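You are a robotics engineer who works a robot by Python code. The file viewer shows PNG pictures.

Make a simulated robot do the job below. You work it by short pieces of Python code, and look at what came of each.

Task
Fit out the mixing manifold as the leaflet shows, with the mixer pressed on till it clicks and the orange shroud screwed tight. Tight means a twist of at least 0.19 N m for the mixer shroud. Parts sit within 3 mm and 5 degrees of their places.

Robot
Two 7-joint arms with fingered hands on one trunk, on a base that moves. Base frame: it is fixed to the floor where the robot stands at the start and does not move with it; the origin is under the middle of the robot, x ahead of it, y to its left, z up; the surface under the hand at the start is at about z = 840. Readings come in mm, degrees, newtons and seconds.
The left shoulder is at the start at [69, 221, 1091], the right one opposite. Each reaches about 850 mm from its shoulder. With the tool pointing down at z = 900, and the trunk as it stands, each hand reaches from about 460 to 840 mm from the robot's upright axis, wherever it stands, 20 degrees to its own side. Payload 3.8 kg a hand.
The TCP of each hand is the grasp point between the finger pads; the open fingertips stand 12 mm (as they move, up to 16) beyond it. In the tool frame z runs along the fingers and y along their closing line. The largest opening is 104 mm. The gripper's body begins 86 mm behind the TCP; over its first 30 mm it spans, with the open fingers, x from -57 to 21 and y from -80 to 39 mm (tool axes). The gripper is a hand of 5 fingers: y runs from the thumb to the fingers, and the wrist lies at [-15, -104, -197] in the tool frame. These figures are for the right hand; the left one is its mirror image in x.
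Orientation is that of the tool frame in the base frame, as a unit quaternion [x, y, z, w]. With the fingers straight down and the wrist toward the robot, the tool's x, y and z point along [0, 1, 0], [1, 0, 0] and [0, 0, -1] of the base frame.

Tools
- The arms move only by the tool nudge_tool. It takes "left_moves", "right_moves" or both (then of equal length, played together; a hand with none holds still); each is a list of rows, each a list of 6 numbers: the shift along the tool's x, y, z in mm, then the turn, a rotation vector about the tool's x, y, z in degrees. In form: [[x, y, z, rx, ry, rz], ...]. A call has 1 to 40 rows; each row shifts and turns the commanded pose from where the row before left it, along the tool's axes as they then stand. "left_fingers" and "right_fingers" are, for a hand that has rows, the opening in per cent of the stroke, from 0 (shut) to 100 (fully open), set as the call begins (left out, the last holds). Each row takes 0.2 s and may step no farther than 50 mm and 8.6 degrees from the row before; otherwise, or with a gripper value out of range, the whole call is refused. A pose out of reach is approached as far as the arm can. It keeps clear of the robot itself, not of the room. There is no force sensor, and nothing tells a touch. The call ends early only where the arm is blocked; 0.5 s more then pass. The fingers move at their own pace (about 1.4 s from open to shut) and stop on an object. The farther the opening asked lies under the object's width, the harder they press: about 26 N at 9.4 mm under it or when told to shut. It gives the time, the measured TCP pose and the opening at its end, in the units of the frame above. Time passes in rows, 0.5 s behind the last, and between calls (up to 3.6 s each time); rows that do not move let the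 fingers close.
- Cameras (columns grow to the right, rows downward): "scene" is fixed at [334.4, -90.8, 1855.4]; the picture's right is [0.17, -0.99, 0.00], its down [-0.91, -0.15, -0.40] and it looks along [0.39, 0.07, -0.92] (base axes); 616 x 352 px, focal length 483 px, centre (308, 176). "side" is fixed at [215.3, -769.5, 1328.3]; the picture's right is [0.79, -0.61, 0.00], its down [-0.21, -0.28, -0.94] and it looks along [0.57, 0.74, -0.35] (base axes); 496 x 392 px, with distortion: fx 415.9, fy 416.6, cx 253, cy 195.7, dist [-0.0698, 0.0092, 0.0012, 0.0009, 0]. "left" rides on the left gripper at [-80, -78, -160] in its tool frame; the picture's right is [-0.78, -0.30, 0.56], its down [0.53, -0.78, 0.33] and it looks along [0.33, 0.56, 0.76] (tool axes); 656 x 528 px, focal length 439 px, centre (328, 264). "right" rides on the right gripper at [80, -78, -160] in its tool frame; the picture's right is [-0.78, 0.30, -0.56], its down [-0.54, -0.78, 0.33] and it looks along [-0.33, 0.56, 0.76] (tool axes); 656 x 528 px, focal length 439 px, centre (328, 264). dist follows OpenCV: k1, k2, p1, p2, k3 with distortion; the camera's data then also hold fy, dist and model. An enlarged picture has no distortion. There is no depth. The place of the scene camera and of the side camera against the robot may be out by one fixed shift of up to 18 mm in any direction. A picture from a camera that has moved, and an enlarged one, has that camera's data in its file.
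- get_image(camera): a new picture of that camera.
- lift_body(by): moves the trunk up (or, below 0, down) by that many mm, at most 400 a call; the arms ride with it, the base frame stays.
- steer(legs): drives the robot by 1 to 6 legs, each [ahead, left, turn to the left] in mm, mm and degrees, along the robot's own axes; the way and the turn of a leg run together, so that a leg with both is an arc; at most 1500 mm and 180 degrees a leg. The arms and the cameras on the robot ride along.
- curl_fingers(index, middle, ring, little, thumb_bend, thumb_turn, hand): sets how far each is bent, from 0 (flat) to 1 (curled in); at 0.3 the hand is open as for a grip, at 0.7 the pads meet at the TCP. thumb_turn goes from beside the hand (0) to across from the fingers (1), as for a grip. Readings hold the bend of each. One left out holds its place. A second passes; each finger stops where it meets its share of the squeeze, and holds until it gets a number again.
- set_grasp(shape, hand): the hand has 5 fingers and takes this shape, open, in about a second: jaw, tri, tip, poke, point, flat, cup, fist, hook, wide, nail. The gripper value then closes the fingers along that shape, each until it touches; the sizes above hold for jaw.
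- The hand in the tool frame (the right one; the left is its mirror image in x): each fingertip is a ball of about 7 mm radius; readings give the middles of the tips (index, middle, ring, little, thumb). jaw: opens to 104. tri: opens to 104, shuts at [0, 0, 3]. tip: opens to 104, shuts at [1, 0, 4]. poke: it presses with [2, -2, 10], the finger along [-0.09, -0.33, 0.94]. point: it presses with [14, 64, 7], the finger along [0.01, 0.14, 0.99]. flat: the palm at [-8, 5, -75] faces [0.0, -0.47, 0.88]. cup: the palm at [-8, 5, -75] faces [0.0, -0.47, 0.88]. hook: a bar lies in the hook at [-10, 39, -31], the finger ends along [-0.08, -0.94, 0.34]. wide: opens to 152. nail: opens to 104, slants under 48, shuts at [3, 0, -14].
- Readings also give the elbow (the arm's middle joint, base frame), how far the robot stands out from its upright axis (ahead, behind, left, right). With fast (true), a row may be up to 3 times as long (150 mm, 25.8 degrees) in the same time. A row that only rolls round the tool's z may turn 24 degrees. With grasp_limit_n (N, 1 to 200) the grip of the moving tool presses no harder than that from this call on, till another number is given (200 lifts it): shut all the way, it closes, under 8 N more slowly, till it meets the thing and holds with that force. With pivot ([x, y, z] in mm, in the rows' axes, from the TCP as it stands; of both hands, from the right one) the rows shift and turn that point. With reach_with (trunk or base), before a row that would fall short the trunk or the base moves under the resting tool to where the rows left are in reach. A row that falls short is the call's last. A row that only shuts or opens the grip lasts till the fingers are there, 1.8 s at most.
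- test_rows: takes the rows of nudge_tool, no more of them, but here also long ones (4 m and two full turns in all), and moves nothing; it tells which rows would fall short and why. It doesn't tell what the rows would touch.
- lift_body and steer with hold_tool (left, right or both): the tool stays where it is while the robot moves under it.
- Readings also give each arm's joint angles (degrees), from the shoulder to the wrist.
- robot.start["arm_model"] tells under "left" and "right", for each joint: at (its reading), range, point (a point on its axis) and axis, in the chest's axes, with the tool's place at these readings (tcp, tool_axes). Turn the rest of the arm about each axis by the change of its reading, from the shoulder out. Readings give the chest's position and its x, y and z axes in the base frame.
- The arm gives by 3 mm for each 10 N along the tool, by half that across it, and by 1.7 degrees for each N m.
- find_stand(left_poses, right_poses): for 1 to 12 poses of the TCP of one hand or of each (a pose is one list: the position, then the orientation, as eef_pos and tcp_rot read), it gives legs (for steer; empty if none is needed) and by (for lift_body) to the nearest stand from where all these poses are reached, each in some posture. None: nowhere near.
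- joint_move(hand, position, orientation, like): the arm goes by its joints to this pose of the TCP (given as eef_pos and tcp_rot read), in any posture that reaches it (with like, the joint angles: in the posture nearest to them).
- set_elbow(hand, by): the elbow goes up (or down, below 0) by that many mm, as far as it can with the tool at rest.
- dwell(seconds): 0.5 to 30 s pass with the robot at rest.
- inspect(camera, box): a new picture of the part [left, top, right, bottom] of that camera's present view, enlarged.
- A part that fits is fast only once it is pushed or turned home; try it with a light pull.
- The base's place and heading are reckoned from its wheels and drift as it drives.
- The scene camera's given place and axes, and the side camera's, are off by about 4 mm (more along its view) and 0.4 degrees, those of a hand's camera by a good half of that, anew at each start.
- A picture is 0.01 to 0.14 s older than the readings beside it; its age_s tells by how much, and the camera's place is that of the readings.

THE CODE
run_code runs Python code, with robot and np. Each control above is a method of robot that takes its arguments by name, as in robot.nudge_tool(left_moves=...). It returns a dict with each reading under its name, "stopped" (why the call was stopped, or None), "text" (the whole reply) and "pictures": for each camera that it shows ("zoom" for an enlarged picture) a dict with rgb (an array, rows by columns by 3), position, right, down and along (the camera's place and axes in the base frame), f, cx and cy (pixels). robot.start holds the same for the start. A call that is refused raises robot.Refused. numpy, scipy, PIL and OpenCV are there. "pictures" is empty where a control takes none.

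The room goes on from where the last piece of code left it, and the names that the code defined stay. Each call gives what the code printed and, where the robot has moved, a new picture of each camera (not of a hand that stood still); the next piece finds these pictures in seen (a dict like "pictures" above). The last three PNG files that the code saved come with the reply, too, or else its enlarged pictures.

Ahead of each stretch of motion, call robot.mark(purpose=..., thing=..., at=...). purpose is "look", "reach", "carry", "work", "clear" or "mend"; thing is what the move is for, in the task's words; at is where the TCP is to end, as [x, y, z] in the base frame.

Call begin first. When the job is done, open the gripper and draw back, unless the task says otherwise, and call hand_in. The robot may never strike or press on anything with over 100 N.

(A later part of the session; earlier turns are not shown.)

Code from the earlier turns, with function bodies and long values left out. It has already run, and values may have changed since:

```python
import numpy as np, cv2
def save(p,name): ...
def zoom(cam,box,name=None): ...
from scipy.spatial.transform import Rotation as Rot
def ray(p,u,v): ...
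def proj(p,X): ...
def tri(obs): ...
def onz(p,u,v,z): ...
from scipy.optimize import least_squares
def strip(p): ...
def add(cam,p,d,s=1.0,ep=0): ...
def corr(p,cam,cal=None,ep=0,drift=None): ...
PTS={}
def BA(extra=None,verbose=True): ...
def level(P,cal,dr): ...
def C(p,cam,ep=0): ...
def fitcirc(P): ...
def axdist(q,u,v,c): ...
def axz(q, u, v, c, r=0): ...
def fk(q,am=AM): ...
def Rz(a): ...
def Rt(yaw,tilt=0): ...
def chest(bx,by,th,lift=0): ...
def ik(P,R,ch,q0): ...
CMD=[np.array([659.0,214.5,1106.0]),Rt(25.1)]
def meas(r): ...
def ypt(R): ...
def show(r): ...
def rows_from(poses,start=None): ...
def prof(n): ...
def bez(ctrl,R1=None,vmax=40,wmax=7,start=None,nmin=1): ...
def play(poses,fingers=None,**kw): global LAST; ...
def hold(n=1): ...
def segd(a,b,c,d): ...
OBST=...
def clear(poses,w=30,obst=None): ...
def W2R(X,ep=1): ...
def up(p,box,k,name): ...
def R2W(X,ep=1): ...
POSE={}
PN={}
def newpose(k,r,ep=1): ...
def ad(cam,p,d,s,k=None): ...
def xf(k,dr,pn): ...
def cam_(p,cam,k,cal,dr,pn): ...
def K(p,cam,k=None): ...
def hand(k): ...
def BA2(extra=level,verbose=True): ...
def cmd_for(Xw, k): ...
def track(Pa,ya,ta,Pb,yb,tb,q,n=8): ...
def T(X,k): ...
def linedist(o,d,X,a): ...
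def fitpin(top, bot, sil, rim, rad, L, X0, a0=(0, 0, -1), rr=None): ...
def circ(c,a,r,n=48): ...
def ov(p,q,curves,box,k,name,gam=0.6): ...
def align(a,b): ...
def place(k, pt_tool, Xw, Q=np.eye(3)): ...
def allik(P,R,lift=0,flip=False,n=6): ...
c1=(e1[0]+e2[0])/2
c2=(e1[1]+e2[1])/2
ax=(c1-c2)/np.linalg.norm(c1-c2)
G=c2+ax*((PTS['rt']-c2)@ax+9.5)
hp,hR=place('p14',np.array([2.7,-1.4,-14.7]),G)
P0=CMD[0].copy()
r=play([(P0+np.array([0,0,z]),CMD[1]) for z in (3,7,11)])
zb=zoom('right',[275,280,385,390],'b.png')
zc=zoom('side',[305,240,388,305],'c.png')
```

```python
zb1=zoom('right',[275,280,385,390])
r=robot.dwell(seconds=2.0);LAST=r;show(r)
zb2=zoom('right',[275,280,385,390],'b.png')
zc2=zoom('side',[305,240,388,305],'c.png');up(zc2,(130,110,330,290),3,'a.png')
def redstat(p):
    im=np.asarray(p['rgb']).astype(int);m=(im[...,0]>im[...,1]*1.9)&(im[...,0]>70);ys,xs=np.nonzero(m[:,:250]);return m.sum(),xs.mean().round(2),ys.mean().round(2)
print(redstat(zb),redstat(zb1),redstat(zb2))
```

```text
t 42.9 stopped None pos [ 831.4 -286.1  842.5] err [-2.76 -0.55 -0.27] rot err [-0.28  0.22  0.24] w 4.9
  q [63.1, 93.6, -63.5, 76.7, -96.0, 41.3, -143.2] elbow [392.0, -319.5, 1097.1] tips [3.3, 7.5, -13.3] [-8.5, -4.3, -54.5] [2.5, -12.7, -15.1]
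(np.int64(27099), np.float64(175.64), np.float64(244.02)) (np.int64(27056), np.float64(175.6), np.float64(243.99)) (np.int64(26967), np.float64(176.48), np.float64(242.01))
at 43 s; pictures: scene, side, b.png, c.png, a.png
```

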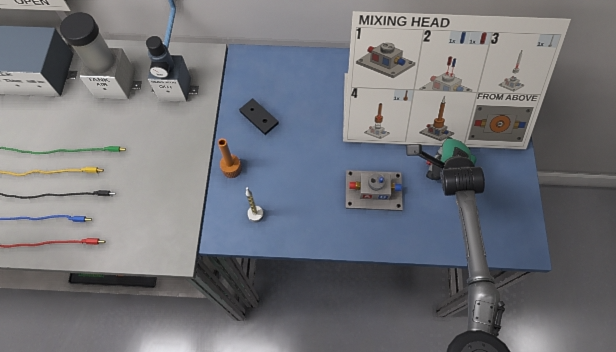

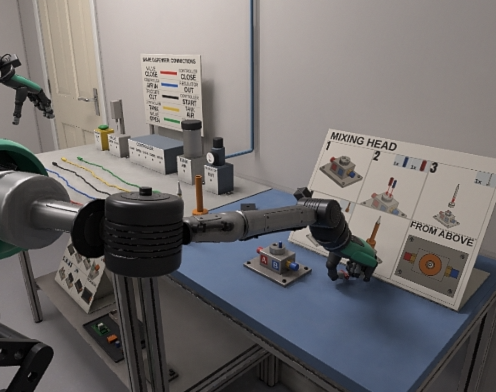

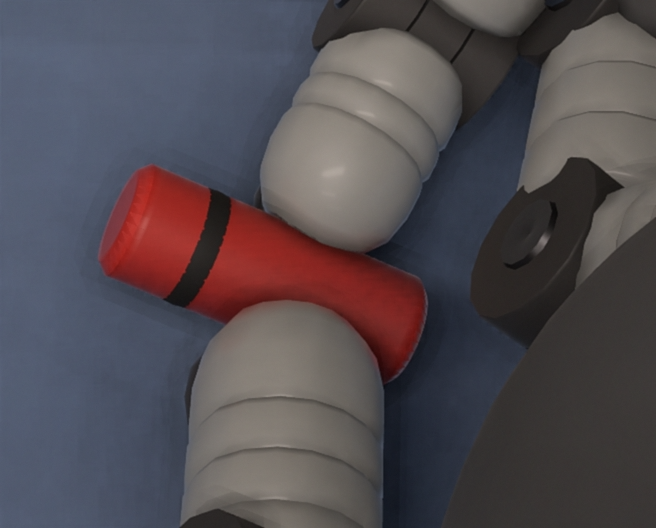

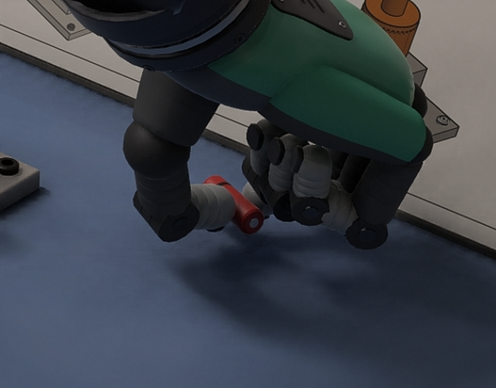

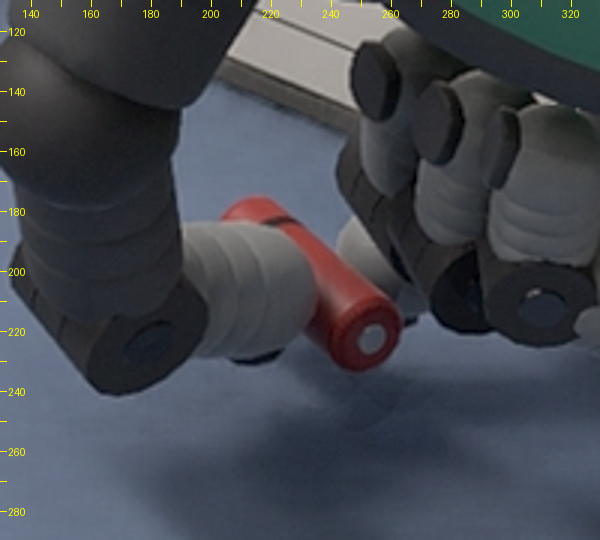

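```python
newpose('p18',LAST)
ad('right',seen['right'],dict(bFR=(93,432),pFR=(125.5,404)),0.8,'p17');BA2(verbose=False);PN['p18']=PN['p17'].copy();POSE['p18']=POSE['p17']
qb=K(zb2,'right','p17');qc=K(zc2,'side');Ph,Rh=hand('p17')
def fitpin2(top,bot,sil,rad,L,X0,a0):
    return fitpin(top,bot,sil,[],rad,L,X0,a0)
X,a=fitpin2([(qc,253.2,222,.7),(qb,408,331,8)],[(qb,123,218,3),(qc,214,186,2)],[(qb,165,169),(qb,250,205),(qb,400,270),(qb,125,281),(qb,215,322),(qc,236,189),(qc,252,204)],4.85,27.0,PTS['rt']+[0,0,9],ax)
at=Rh.T@a;tp_=T(X,'p17');bt=T(X+27*a,'p17');print('top',tp_,'bottom',bt,'axis tool',at,'world',a)
cv=[(circ(X+1.6*a,a,4.85),(255,255,0)),(circ(X+25.8*a,a,4.85),(0,255,0)),(circ(X+27*a,a,3.9),(0,255,255)),(circ(X,a,1.9),(255,255,0))]
ov(zb2,qb,cv,(80,140,450,400),2,'a.png');ov(zc2,qc,cv,(190,160,280,245),7,'b.png')
for yw in (15,25,35):
    Rn=Rt(yw,-75);Rn=align(Rn@at,[0,0,-1.])@Rn
    Pn=PTS['A']+[0,0,-4]-Rn@bt
    print(yw,'tool z',Rn[:,2],'tool y',Rn[:,1],'TCP',Pn,'cam',Pn+Rn@[80,-78,-160],'wrist',Pn+Rn@[-15,-104,-197])
    for nm,pt in dict(index=(3.5,7.5,-13.3),thumb=(2.5,-12.7,-15),thumbIP=(1,-36,-19),idxPIP=(8,50,-40),palm=(24,0,-80)).items(): print('   ',nm,Pn+Rn@np.array(pt)-PTS['A'])
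```

```text
res [-0.8  0.3  0.5  0.6  0.7 -0.4 -2.  -0.3  0.3  0.2 -0.4 -0.1  1.5  1.4 -0.5]
top [ -6.78  -2.8  -13.1 ] bottom [19.59 -4.29 -7.52] axis tool [ 0.98 -0.06  0.21] world [ 0.27  0.96 -0.  ]
15 tool z [ 0.27 -0.94 -0.21] tool y [0.96 0.26 0.06] TCP [ 753.14 -167.51  911.93] cam [635.3  -19.99 862.58] wrist [600.58 -12.24 961.6 ]
    index [ 9.86  5.06 13.57]
    thumb [-10.07   1.2   13.78]
    thumbIP [-33.59  -1.41  14.79]
    idxPIP [43.73 42.21 17.04]
    palm [-15.13  70.31   6.93]
25 tool z [ 0.43 -0.88 -0.21] tool y [0.9  0.42 0.06] TCP [ 754.81 -166.28  911.93] cam [613.14 -41.47 862.58] wrist [577.61 -39.87 961.6 ]
    index [ 8.83  6.7  13.57]
    thumb [-10.12  -0.57  13.78]
    thumbIP [-32.84  -7.22  14.79]
    idxPIP [35.74 49.16 17.04]
    palm [-27.11  66.61   6.93]
35 tool z [ 0.57 -0.79 -0.21] tool y [0.82 0.57 0.06] TCP [ 756.24 -164.79  911.93] cam [595.05 -66.47 862.58] wrist [559.78 -71.06 961.6 ]
    index [ 7.53  8.13 13.57]
    thumb [-9.87 -2.31 13.78]
    thumbIP [-31.08 -12.81  14.79]
    idxPIP [26.66 54.62 17.04]
    palm [-38.26  60.89   6.93]
at 43 s; pictures: a.png, b.png
```

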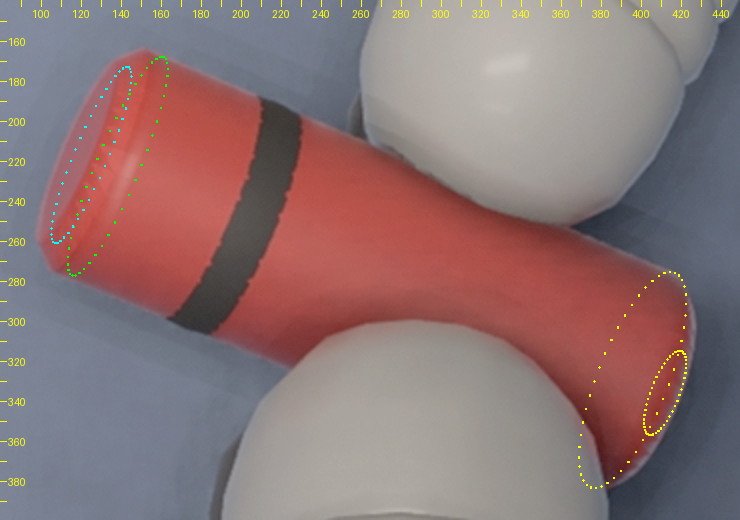

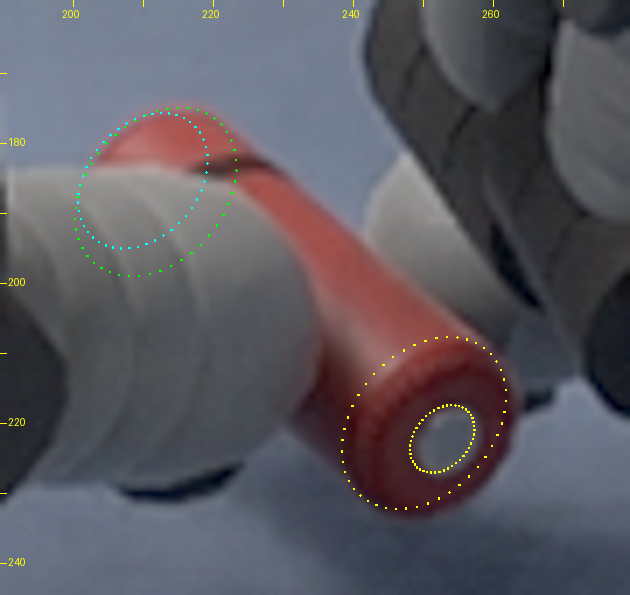

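```python
LR=27.3;bt=T(X+LR*a,'p17');at_red=at.copy();bt_red=bt.copy()
Rn=Rt(27,-75);Rn=align(Rn@at,[0,0,-1.])@Rn;Rn=Rn@Rot.from_euler('y',5,degrees=True).as_matrix()
print('pin dir',Rn@at)
hp,hR=place('p17',bt,PTS['A']+[0,0,9],Rn@Rh.T)
P0=CMD[0].copy()
lift=[(P0+[0,0,6],CMD[1]),(P0+[0,0,16],CMD[1])]
car=bez([P0+[-5,5,110],[hp[0]+15,hp[1]-25,985],hp],hR,vmax=22,wmax=6,start=lift[-1])
OB2=dict(OBST);OB2['block']=(np.array([745,-140,865.]),np.array([751,-190,865.]),35)
clear(lift+car,obst=OB2)
print('cam z min',min((P+R@[80,-78,-160])[2] for P,R in car),len(car))
t=robot.test_rows(right_moves=rows_from(lift+car+[(hp+[0,0,-16],hR)]))['text'];print(t)
if t.startswith('every row'):
    robot.mark(purpose='mend',thing='red valve',at=[float(hp[0]),float(hp[1]),float(hp[2]-14)])
    r=play(lift+car)
    newpose('p19',r)
    zb=zoom('right',[230,270,390,400],'b.png')
    zc=zoom('side',[236,205,319,270]);up(zc,(170,120,320,290),4,'a.png')
    zs=zoom('scene',[345,160,415,205],'c.png')
```

```text
pin dir [-0.04  0.08 -1.  ]
{'thumb-block': 8, 'thenar-block': 46} end q [ -16.  134.   -9.  125. -161.   77. -114.] elbow [ 454. -205. 1251.]
cam z min 890.5922564911069 19
every row is in reach
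right fingertips at the last pose, as now bent (base frame): [[758.0, -145.0, 909.0], [731.0, -120.0, 932.0], [727.0, -120.0, 950.0], [725.0, -119.0, 962.0], [739.0, -154.0, 910.0]]
t 48.9 stopped None pos [ 757.7 -160.2  925.3] err [-1.77  0.81  1.22] rot err [0.09 0.15 0.02] w 4.4
  q [-14.6, 127.6, -7.4, 125.7, -163.4, 78.6, -118.9] elbow [447.9, -229.5, 1238.1] tips [4.1, 8.2, -13.5] [-7.8, -3.7, -53.1] [2.8, -13.1, -14.9]
at 49 s; pictures: scene, right, side, b.png, a.png, c.png
```

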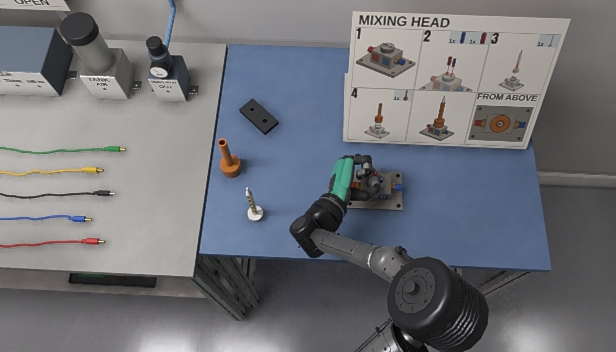

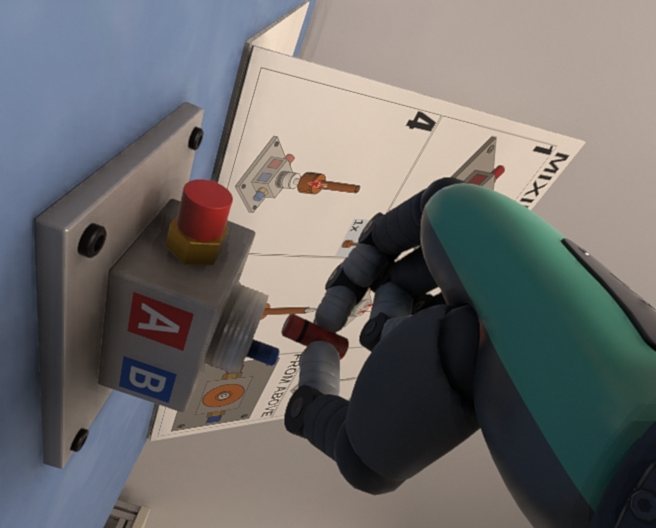

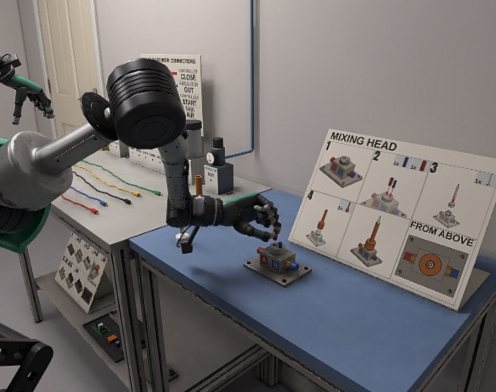

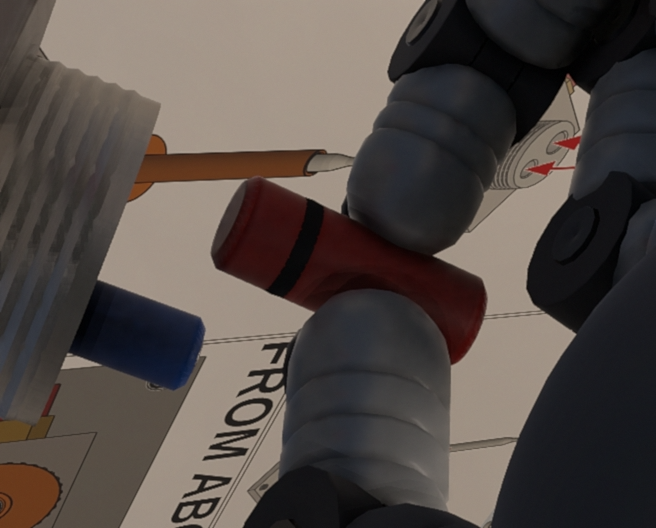

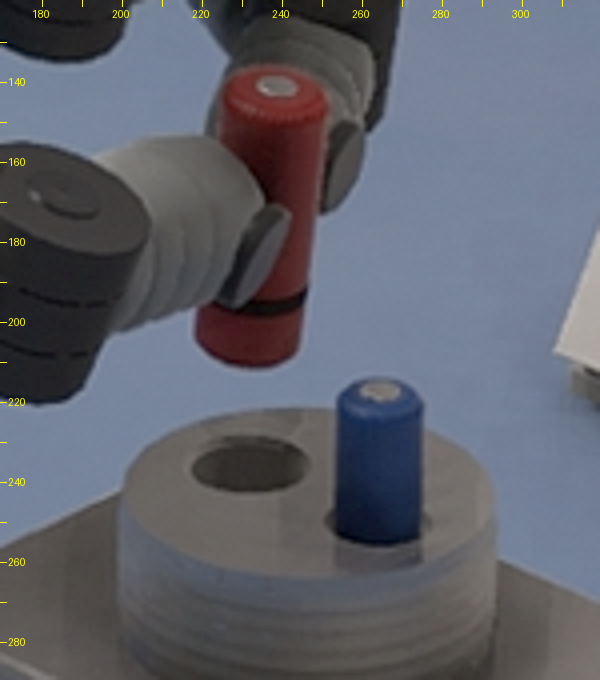

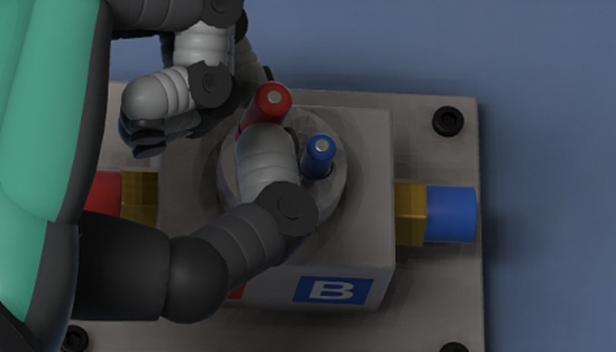

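```python
q=K(seen['right'],'right','p19')
for n in ['pFL','pNL','pNR','bFL','bNL','bNR','L1','L3']: print(n,proj(q,PTS[n]))
zw=zoom('right',[20,80,260,480],'c.png');qw=K(zw,'right','p19')
for n in ['pFL','pNL','pNR','bFL','bNL','bNR']: print(n,proj(qw,PTS[n]))
qb=K(zb,'right','p19');qc=K(zc,'side');qs=K(zs,'scene');Ph,Rh=hand('p19')
bc=(PTS['A']+PTS['B'])/2+[-0.06,0.5,0]
print(proj(qs,PTS['blue2']),proj(qb,PTS['blue2']))
X=Ph+Rh@(bt_red-LR*at_red);a=Rh@at_red
cv=[(circ(X+1.6*a,a,5),(255,255,0)),(circ(X+(LR-1)*a,a,5),(0,255,0)),(circ(X,a,1.9),(255,255,0)),(circ(PTS['A'],[0,0,1],6),(255,0,255)),(circ(bc,[0,0,1],16.7,90),(255,0,255)),(circ(PTS['blue2']-[0,0,1.6],[0,0,1],3.75),(0,255,255))]
ov(zb,qb,cv,(0,60,520,440),2,'a.png');ov(zc,qc,cv,(190,125,300,270),5,'b.png')
```

```text
pFL [196.48 108.44]
pNL [ 52.97 230.03]
pNR [ 55.69 467.92]
bFL [191.39 138.62]
bNL [ 86.88 240.41]
bNR [ 76.08 439.99]
L1 [581.44 140.35]
L3 [244.94  43.01]
pFL [259.41  37.58]
pNL [ 69.99 198.06]
pNR [ 73.58 512.05]
bFL [252.69  77.42]
bNL [114.75 211.77]
bNR [100.5  475.18]
[322.05 144.82] [173.44 354.57]
at 49 s; pictures: c.png, a.png, b.png
```

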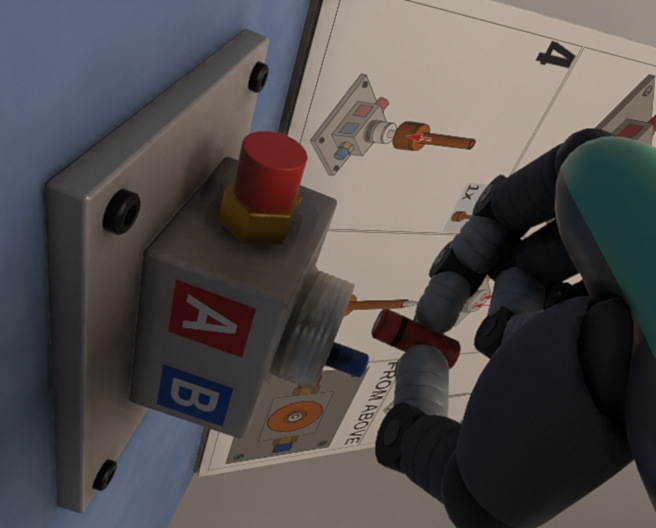

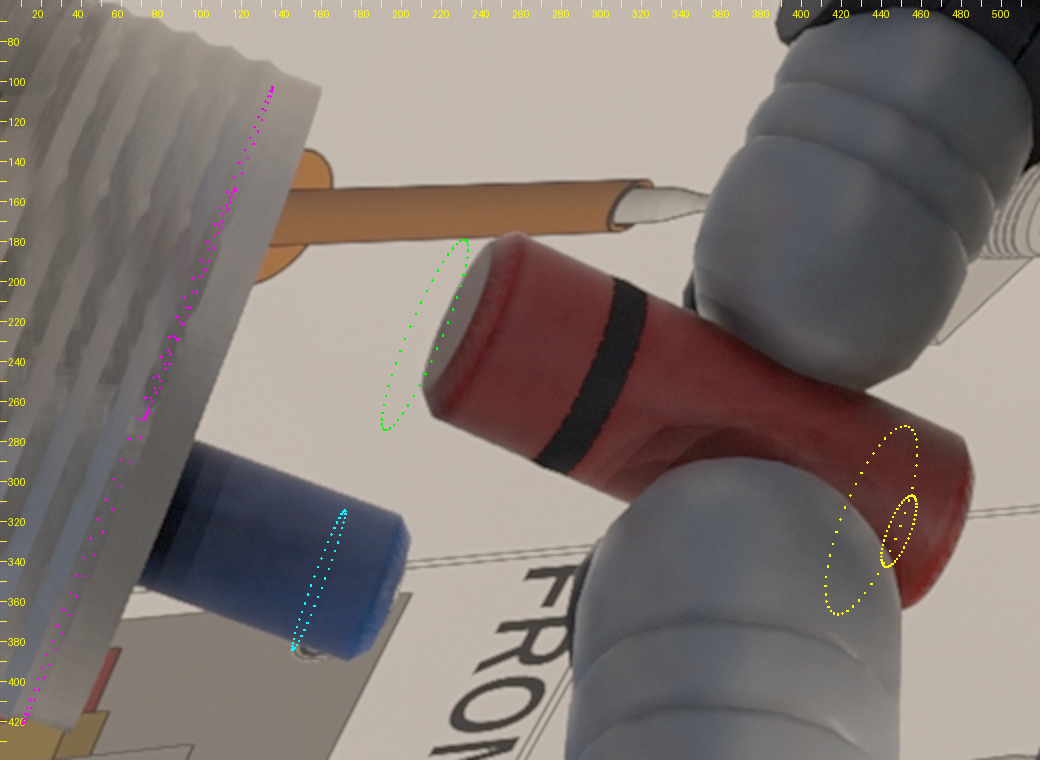

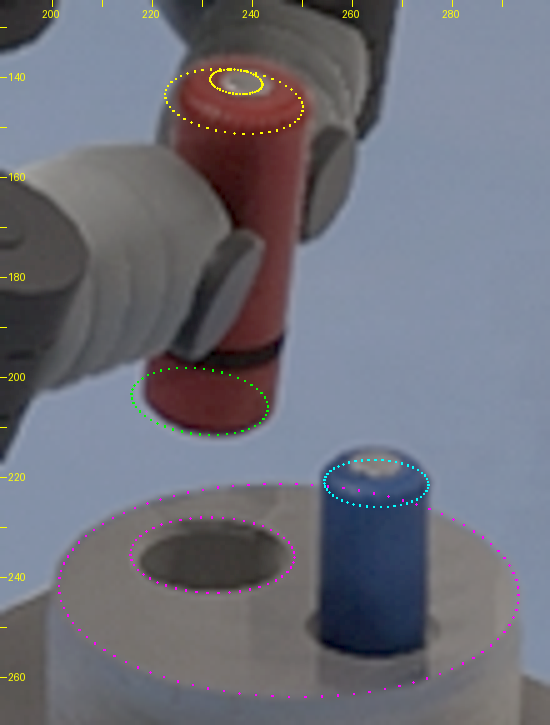

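```python
def moved(q,x,c):
    Rn=Rot.from_rotvec(np.radians(x[3:])).as_matrix();o=dict(q)
    o.update(position=Rn@(q['position']-c)+c+x[:3],right=Rn@q['right'],down=Rn@q['down'],along=Rn@q['along']);return o
def anchor(obs,c,st=2.5,sr=0.3):
    def f(x):
        return np.r_[np.concatenate([(proj(moved(q,x,c),X)-[u,v])/s for q,X,u,v,s in obs]),x[:3]/st,x[3:]/sr]
    s=least_squares(f,np.zeros(6));print('anchor',s.x,'res',s.fun[:-6].round(1));return s.x
x=anchor([(qw,PTS['pFL'],268,39,2),(qw,PTS['pNL'],87,198,3),(qw,PTS['pNR'],82,511,2),(qw,PTS['bNL'],126,212,3),(qw,PTS['bFL'],261,77,3),(qw,PTS['bNR'],107,475,3),(qb,PTS['blue2'],198,356,2)],PTS['A'])
qb2=moved(qb,x,PTS['A'])
X,a=fitpin([(qc,238.8,141.2,.7),(qs,274,97,1)],[(qb2,230,218,3),(qc,231.7,205.5,1)],[(qb2,270,180),(qb2,345,217),(qb2,470,272),(qb2,230,272),(qb2,305,307),(qc,218.3,202),(qc,245.6,202),(qc,252,148),(qc,224.7,146)],[],5.0,LR,X,a)
print('bottom-A',X+LR*a-PTS['A'],'axis',a)
cv=[(circ(X+1.6*a,a,5),(255,255,0)),(circ(X+(LR-1)*a,a,5),(0,255,0)),(circ(X,a,1.9),(255,255,0)),(circ(PTS['A'],[0,0,1],6),(255,0,255)),(circ(bc,[0,0,1],16.7,90),(255,0,255)),(circ(PTS['blue2']-[0,0,1.6],[0,0,1],3.75),(0,255,255))]
ov(zb,qb2,cv,(0,60,520,440),2,'a.png');ov(zc,qc,cv,(190,125,300,270),5,'b.png')
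```

```text
anchor [-0.29 -0.75 -2.35 -0.04  0.06  0.03] res [ 0.2 -0.4 -0.6  0.1 -0.   0.5  0.7  0.   0.2  0.3  0.6  0.  -0.3 -0.2]
res [ 0.2 -0.3  1.2 -0.1 -0.  -0.2 -0.   0.8 -0.2 -1.3 -0.1 -0.8 -0.2 -0.2 -0.3  0.1 -0.8]
bottom-A [ 1.91  2.65 10.25] axis [-0.02  0.1  -0.99]
at 49 s; pictures: a.png, b.png
```

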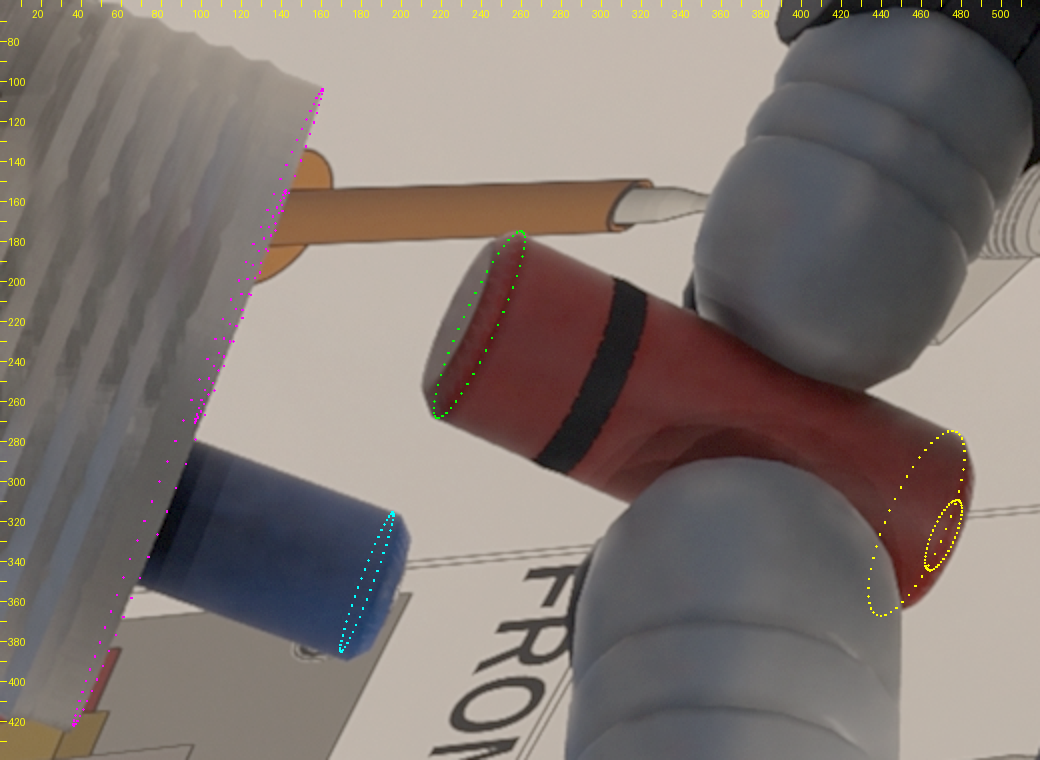

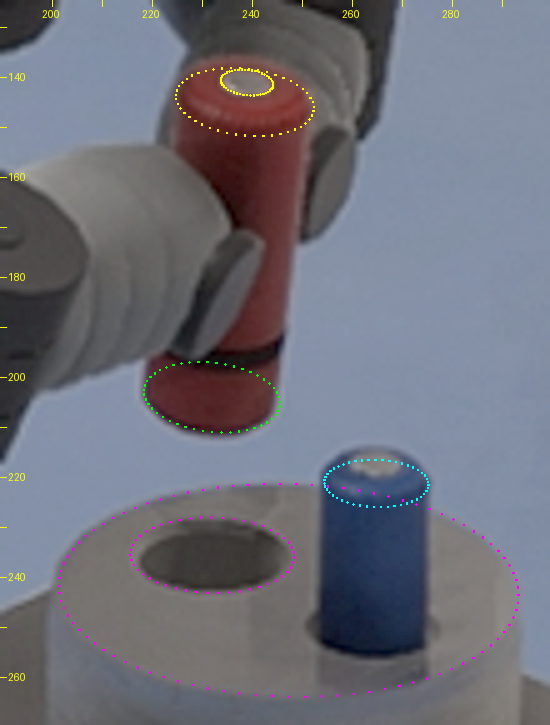

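```python
bt=T(X+LR*a,'p19')
Q=Rot.from_rotvec(0.45*Rot.from_matrix(align(a,[0,0,-1.])).as_rotvec()).as_matrix()
hp,hR=place('p19',bt,PTS['A']+[0,-0.1,1.8],Q)
path=bez([hp+[0,0,4],hp],hR,vmax=4,nmin=3)
t=robot.test_rows(right_moves=rows_from(path+[(hp+[0,0,-9],hR)]))['text'];print(t)
if t.startswith('every row'):
    r=play(path)
    newpose('p20',r)
    zb=zoom('right',[230,270,390,400],'b.png')
    zc=zoom('side',[236,205,319,270]);up(zc,(190,140,300,270),5,'a.png')
```

```text
every row is in reach
right fingertips at the last pose, as now bent (base frame): [[757.0, -148.0, 907.0], [729.0, -122.0, 928.0], [725.0, -120.0, 947.0], [722.0, -118.0, 960.0], [737.0, -156.0, 908.0]]
t 49.9 stopped None pos [ 755.9 -163.5  917.2] err [-1.5  -0.53  1.06] rot err [-0.05  0.19 -0.09] w 4.4
  q [-18.7, 130.1, -6.8, 125.2, -164.1, 80.8, -117.0] elbow [459.2, -211.6, 1235.8] tips [4.1, 8.2, -13.5] [-7.8, -3.7, -53.1] [2.8, -13.1, -14.9]
at 50 s; pictures: scene, right, side, b.png, a.png
```

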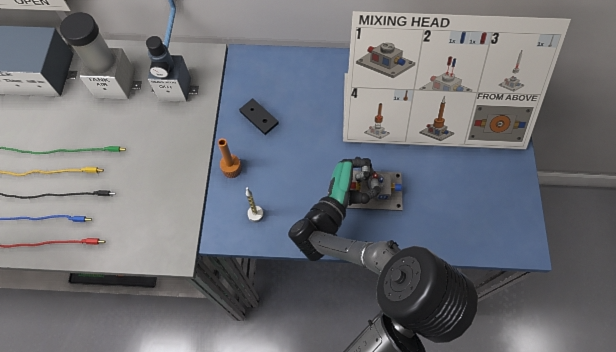

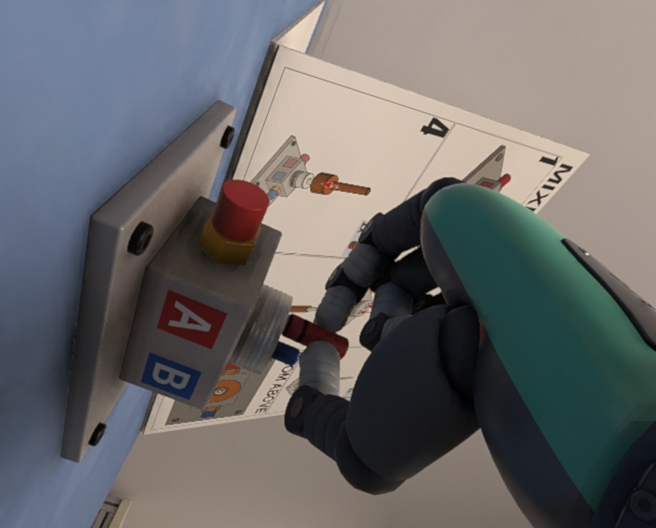

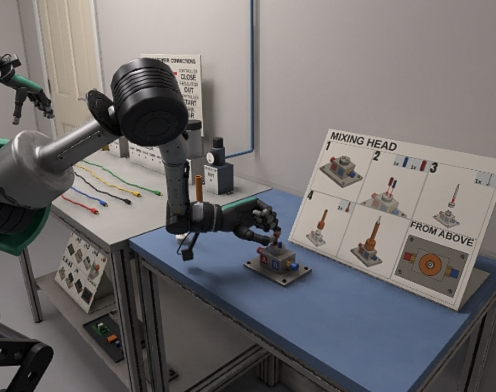

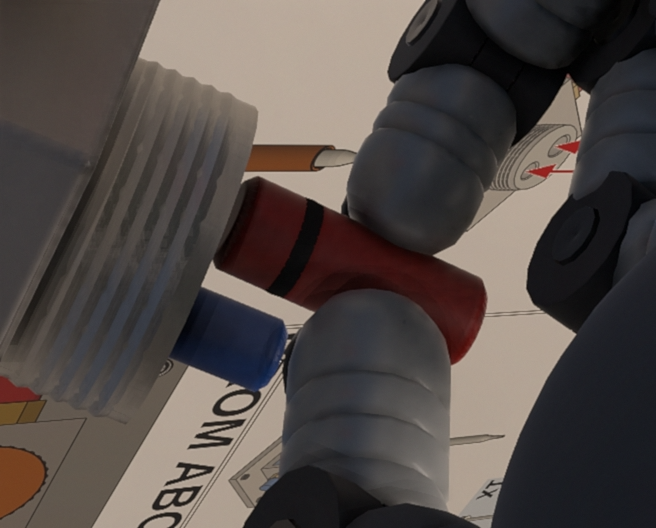

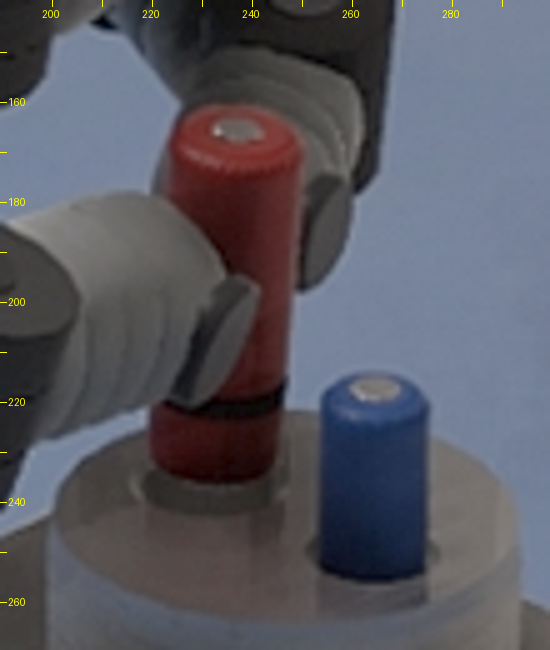

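```python
qb=moved(K(zb,'right','p20'),x,PTS['A']);qw=moved(K(seen['right'],'right','p20'),x,PTS['A']);qc=K(zc,'side')
x2=anchor([(qw,PTS['pFL'],237,107.5,1.5),(qw,PTS['pNR'],80,461,1.5),(qw,PTS['bNL'],145,239,2),(qw,PTS['bFL'],229,136,2),(qb,PTS['blue2'],279,356,2.5)],PTS['A'],st=0.8,sr=0.15)
qb2=moved(qb,x2,PTS['A'])
X,a=fitpin([(qc,237.2,165.7,.7)],[(qb2,230,218,3),(qc,232.3,230.3,1)],[(qb2,270,180),(qb2,345,217),(qb2,470,272),(qb2,230,272),(qb2,305,307),(qc,219.2,227),(qc,245.7,227),(qc,250.3,173),(qc,223.3,171)],[],5.0,LR,PTS['A']+[0,0,29],a)
print('bottom-A',X+LR*a-PTS['A'],'axis',a)
cv=[(circ(X+1.6*a,a,5),(255,255,0)),(circ(X+(LR-1)*a,a,5),(0,255,0)),(circ(PTS['A'],[0,0,1],6),(255,0,255)),(circ(bc,[0,0,1],16.7,90),(255,0,255)),(circ(PTS['blue2']-[0,0,1.6],[0,0,1],3.75),(0,255,255))]
ov(zb,qb2,cv,(60,60,520,440),2,'a.png')
```

```text
anchor [-0.76 -0.79  0.44 -0.01  0.02 -0.03] res [-0.6 -0.  -0.4  0.3  0.2 -0.   0.6  0.7  0.2  0.1]
res [ 0.3 -0.3  0.6 -0.1 -0.   1.3 -0.4 -1.2  0.4 -0.7 -0.4 -0.8 -1.  -0.4 -0.7]
bottom-A [0.15 0.05 1.54] axis [-0.02  0.06 -1.  ]
at 50 s; pictures: a.png
```

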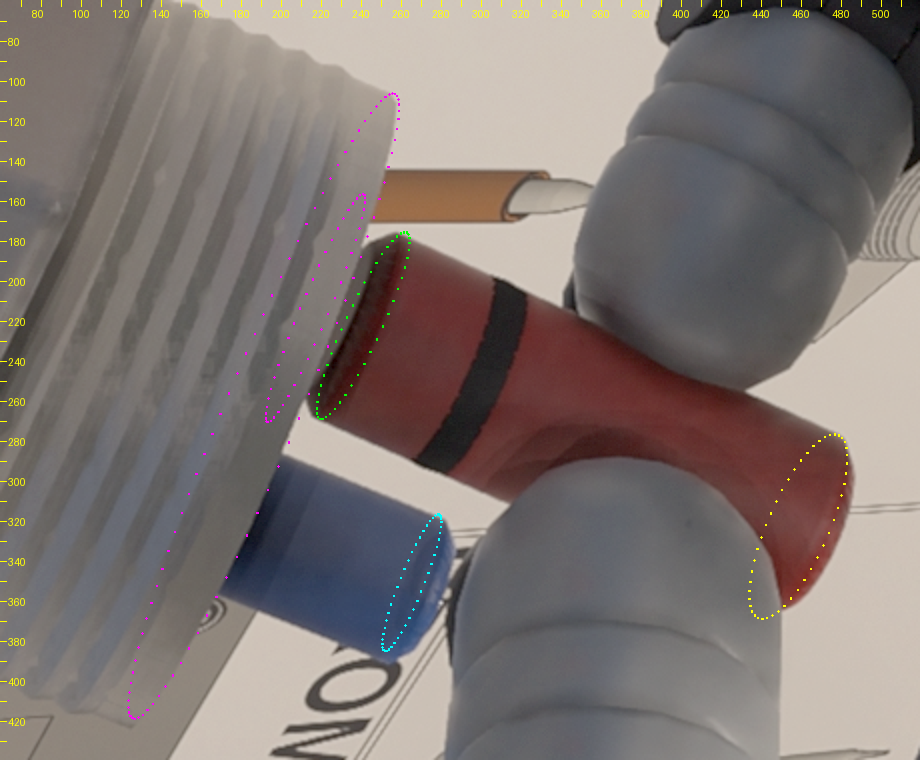

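```python
robot.mark(purpose='work',thing='red valve',at=[756,-163,909])
P0=CMD[0].copy()
r=play([(P0+np.array([-0.15,0.04*z,-z]),CMD[1]) for z in (1.5,3.5,5.8,7.8)])
newpose('p21',r)
zb=zoom('right',[230,270,390,400],'b.png')
zc=zoom('side',[236,205,319,270]);up(zc,(190,140,300,270),5,'a.png')
```

```text
t 51.1 stopped None pos [ 755.8 -162.8  908.8] err [-1.45 -0.14  0.46] rot err [-0.05  0.19 -0.09] w 4.4
  q [-21.4, 131.4, -6.3, 124.5, -164.1, 81.1, -114.6] elbow [464.6, -206.1, 1236.6] tips [4.1, 8.2, -13.5] [-7.8, -3.7, -53.1] [2.8, -13.1, -14.9]
at 51 s; pictures: scene, right, side, b.png, a.png
```

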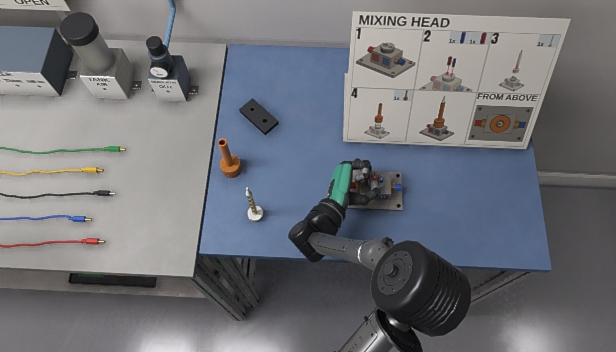

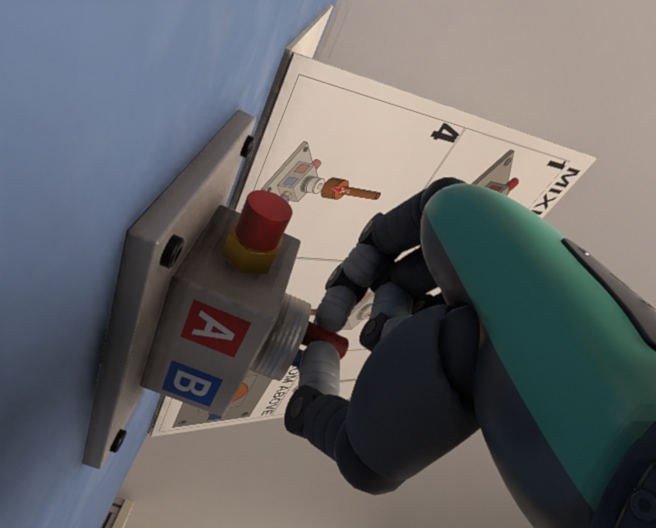

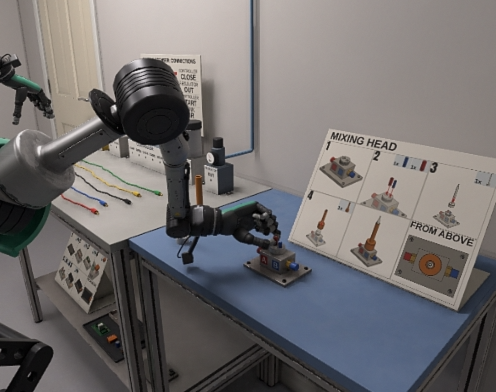

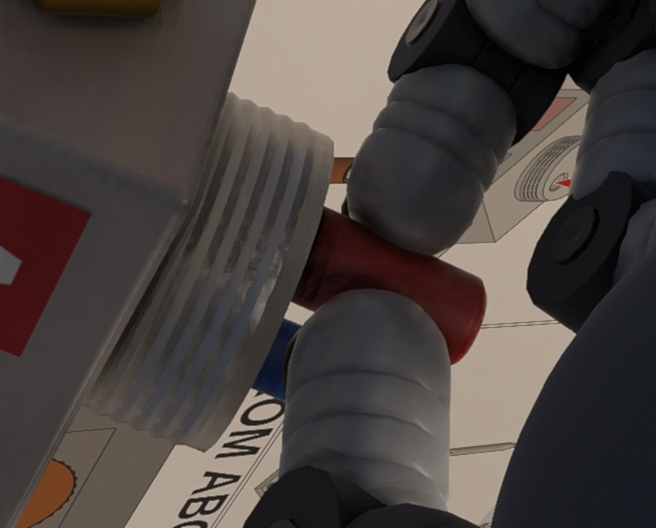

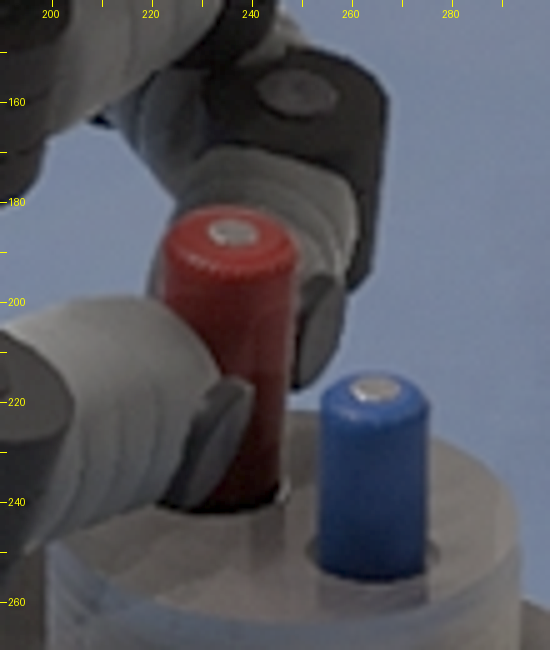

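```python
robot.mark(purpose='clear',thing='red valve',at=[756,-163,945])
P0=CMD[0].copy()
r=play(hold(3)+bez([P0+[0,0,34]],vmax=14),fingers=22)
newpose('p22',r)
zb=zoom('right',[170,250,330,380],'b.png')
zc=zoom('side',[236,205,319,270]);up(zc,(190,140,300,270),5,'a.png')
```

```text
t 53.8 stopped None pos [ 754.8 -162.1  942.9] err [-2.45  0.56  0.56] rot err [0.   0.24 0.1 ] w 21.9
  q [-13.0, 133.3, -9.4, 126.9, -160.8, 78.3, -117.5] elbow [447.4, -208.9, 1256.8] tips [1.6, 19.1, -12.7] [-8.3, -4.3, -48.1] [2.6, -19.2, -14.9]
at 54 s; pictures: scene, right, side, b.png, a.png
```

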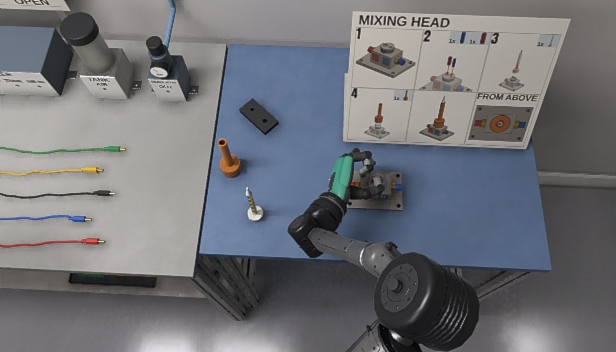

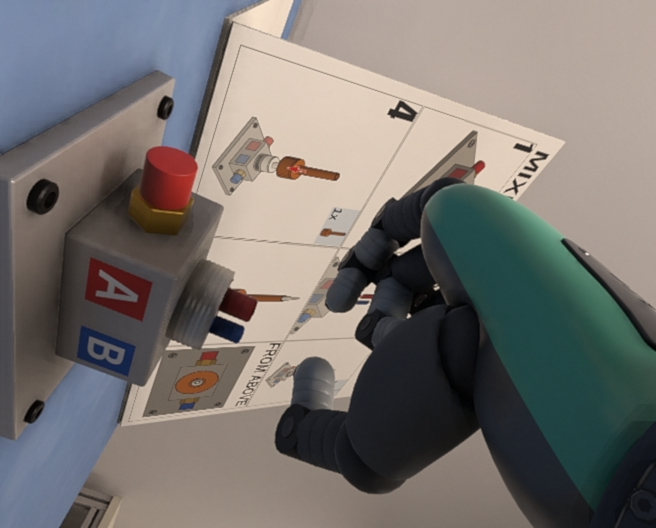

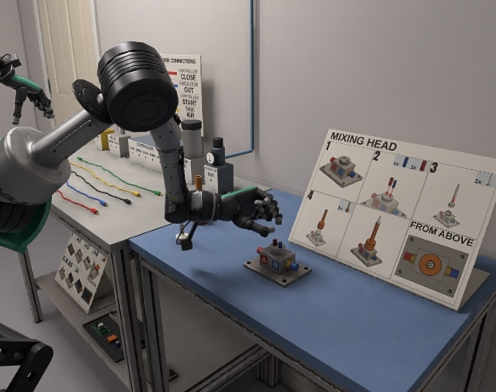

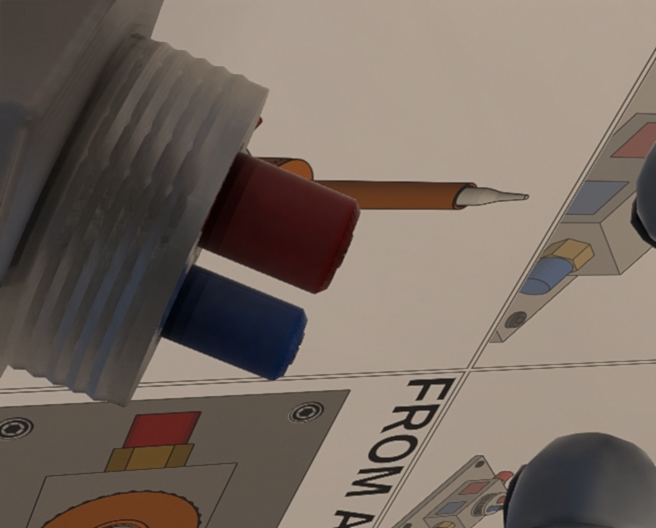

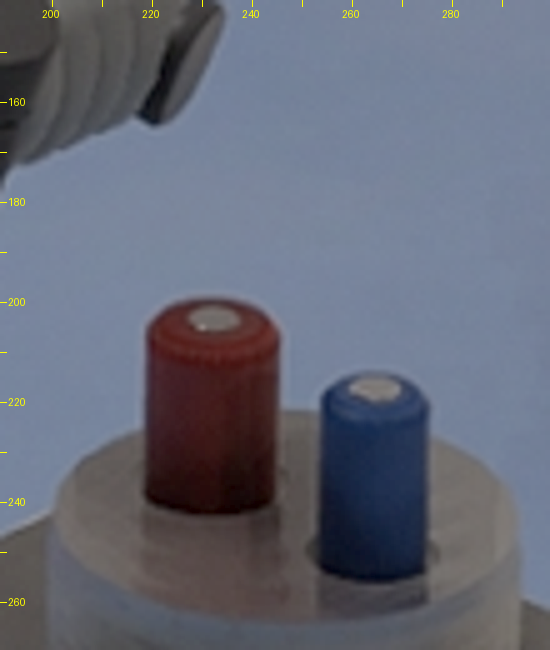

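```python
print(PTS['mxtop'],PTS['shtop'])
OBST={'mixer':(np.array([*W2R(PTS['mxtop'])[:2],850]),np.array([*W2R(PTS['mxtop'])[:2],996]),6),'shroud':(np.array([*W2R(PTS['shtop'])[:2],850]),np.array([*W2R(PTS['shtop'])[:2],968]),10)}
BIAS=np.array([-1.8,-1.2,0.3])   # reading minus command
def cmdw(Xw,R,pt=(0,0,0)): return W2R(Xw)-R@np.array(pt,float)-BIAS
Rm=Rt(0)
hp=cmdw(PTS['mxtop']+[0,0,-12],Rm,(-2.5,1.0,0));print(hp)
path=bez([[745,-170,1080],[690,0,1130],[hp[0],hp[1],1110],hp],Rm,vmax=36,wmax=7)
clear(path,w=45);print(len(path))
t=robot.test_rows(right_moves=rows_from(path+[(hp+[0,0,-30],Rm)]))['text'];print(t)
if t.startswith('every row'):
    robot.mark(purpose='reach',thing='mixer',at=[float(hp[0]),float(hp[1]),960])
    r=robot.set_grasp(shape='jaw',hand='right')
    r=play(path,fingers=40)
    newpose('p23',r)
    zb=zoom('right',[170,270,390,440],'b.png')
    zc=zoom('side',[125,150,250,250],'c.png')
```

```text
[ 647.15   81.19 1000.11] [745.84 157.81 973.63]
[648.22  89.08 987.81]
{'thumb-mixer': 9, 'thenar-mixer': 53, 'cam-mixer': 69} end q [ -2. 135.  23. 127. -92.  60. -92.] elbow [ 411. -207. 1292.]
15
every row is in reach
right fingertips at the last pose, as now bent (base frame): [[666.0, 91.0, 971.0], [643.0, 81.0, 1006.0], [640.0, 64.0, 1014.0], [639.0, 53.0, 1020.0], [628.0, 92.0, 973.0]]
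t 59.3 stopped None pos [647.1  89.1 987.3] err [-1.12  0.02 -0.51] rot err [-0.08  0.08  0.16] w 41.7
  q [-8.4, 126.7, 31.0, 127.0, -97.1, 68.2, -93.3] elbow [432.7, -227.4, 1257.3] tips [6.1, 27.6, 3.9] [-11.4, 27.4, 3.8] [0.2, -28.7, 2.8]
at 59 s; pictures: scene, right, side, b.png, c.png
```

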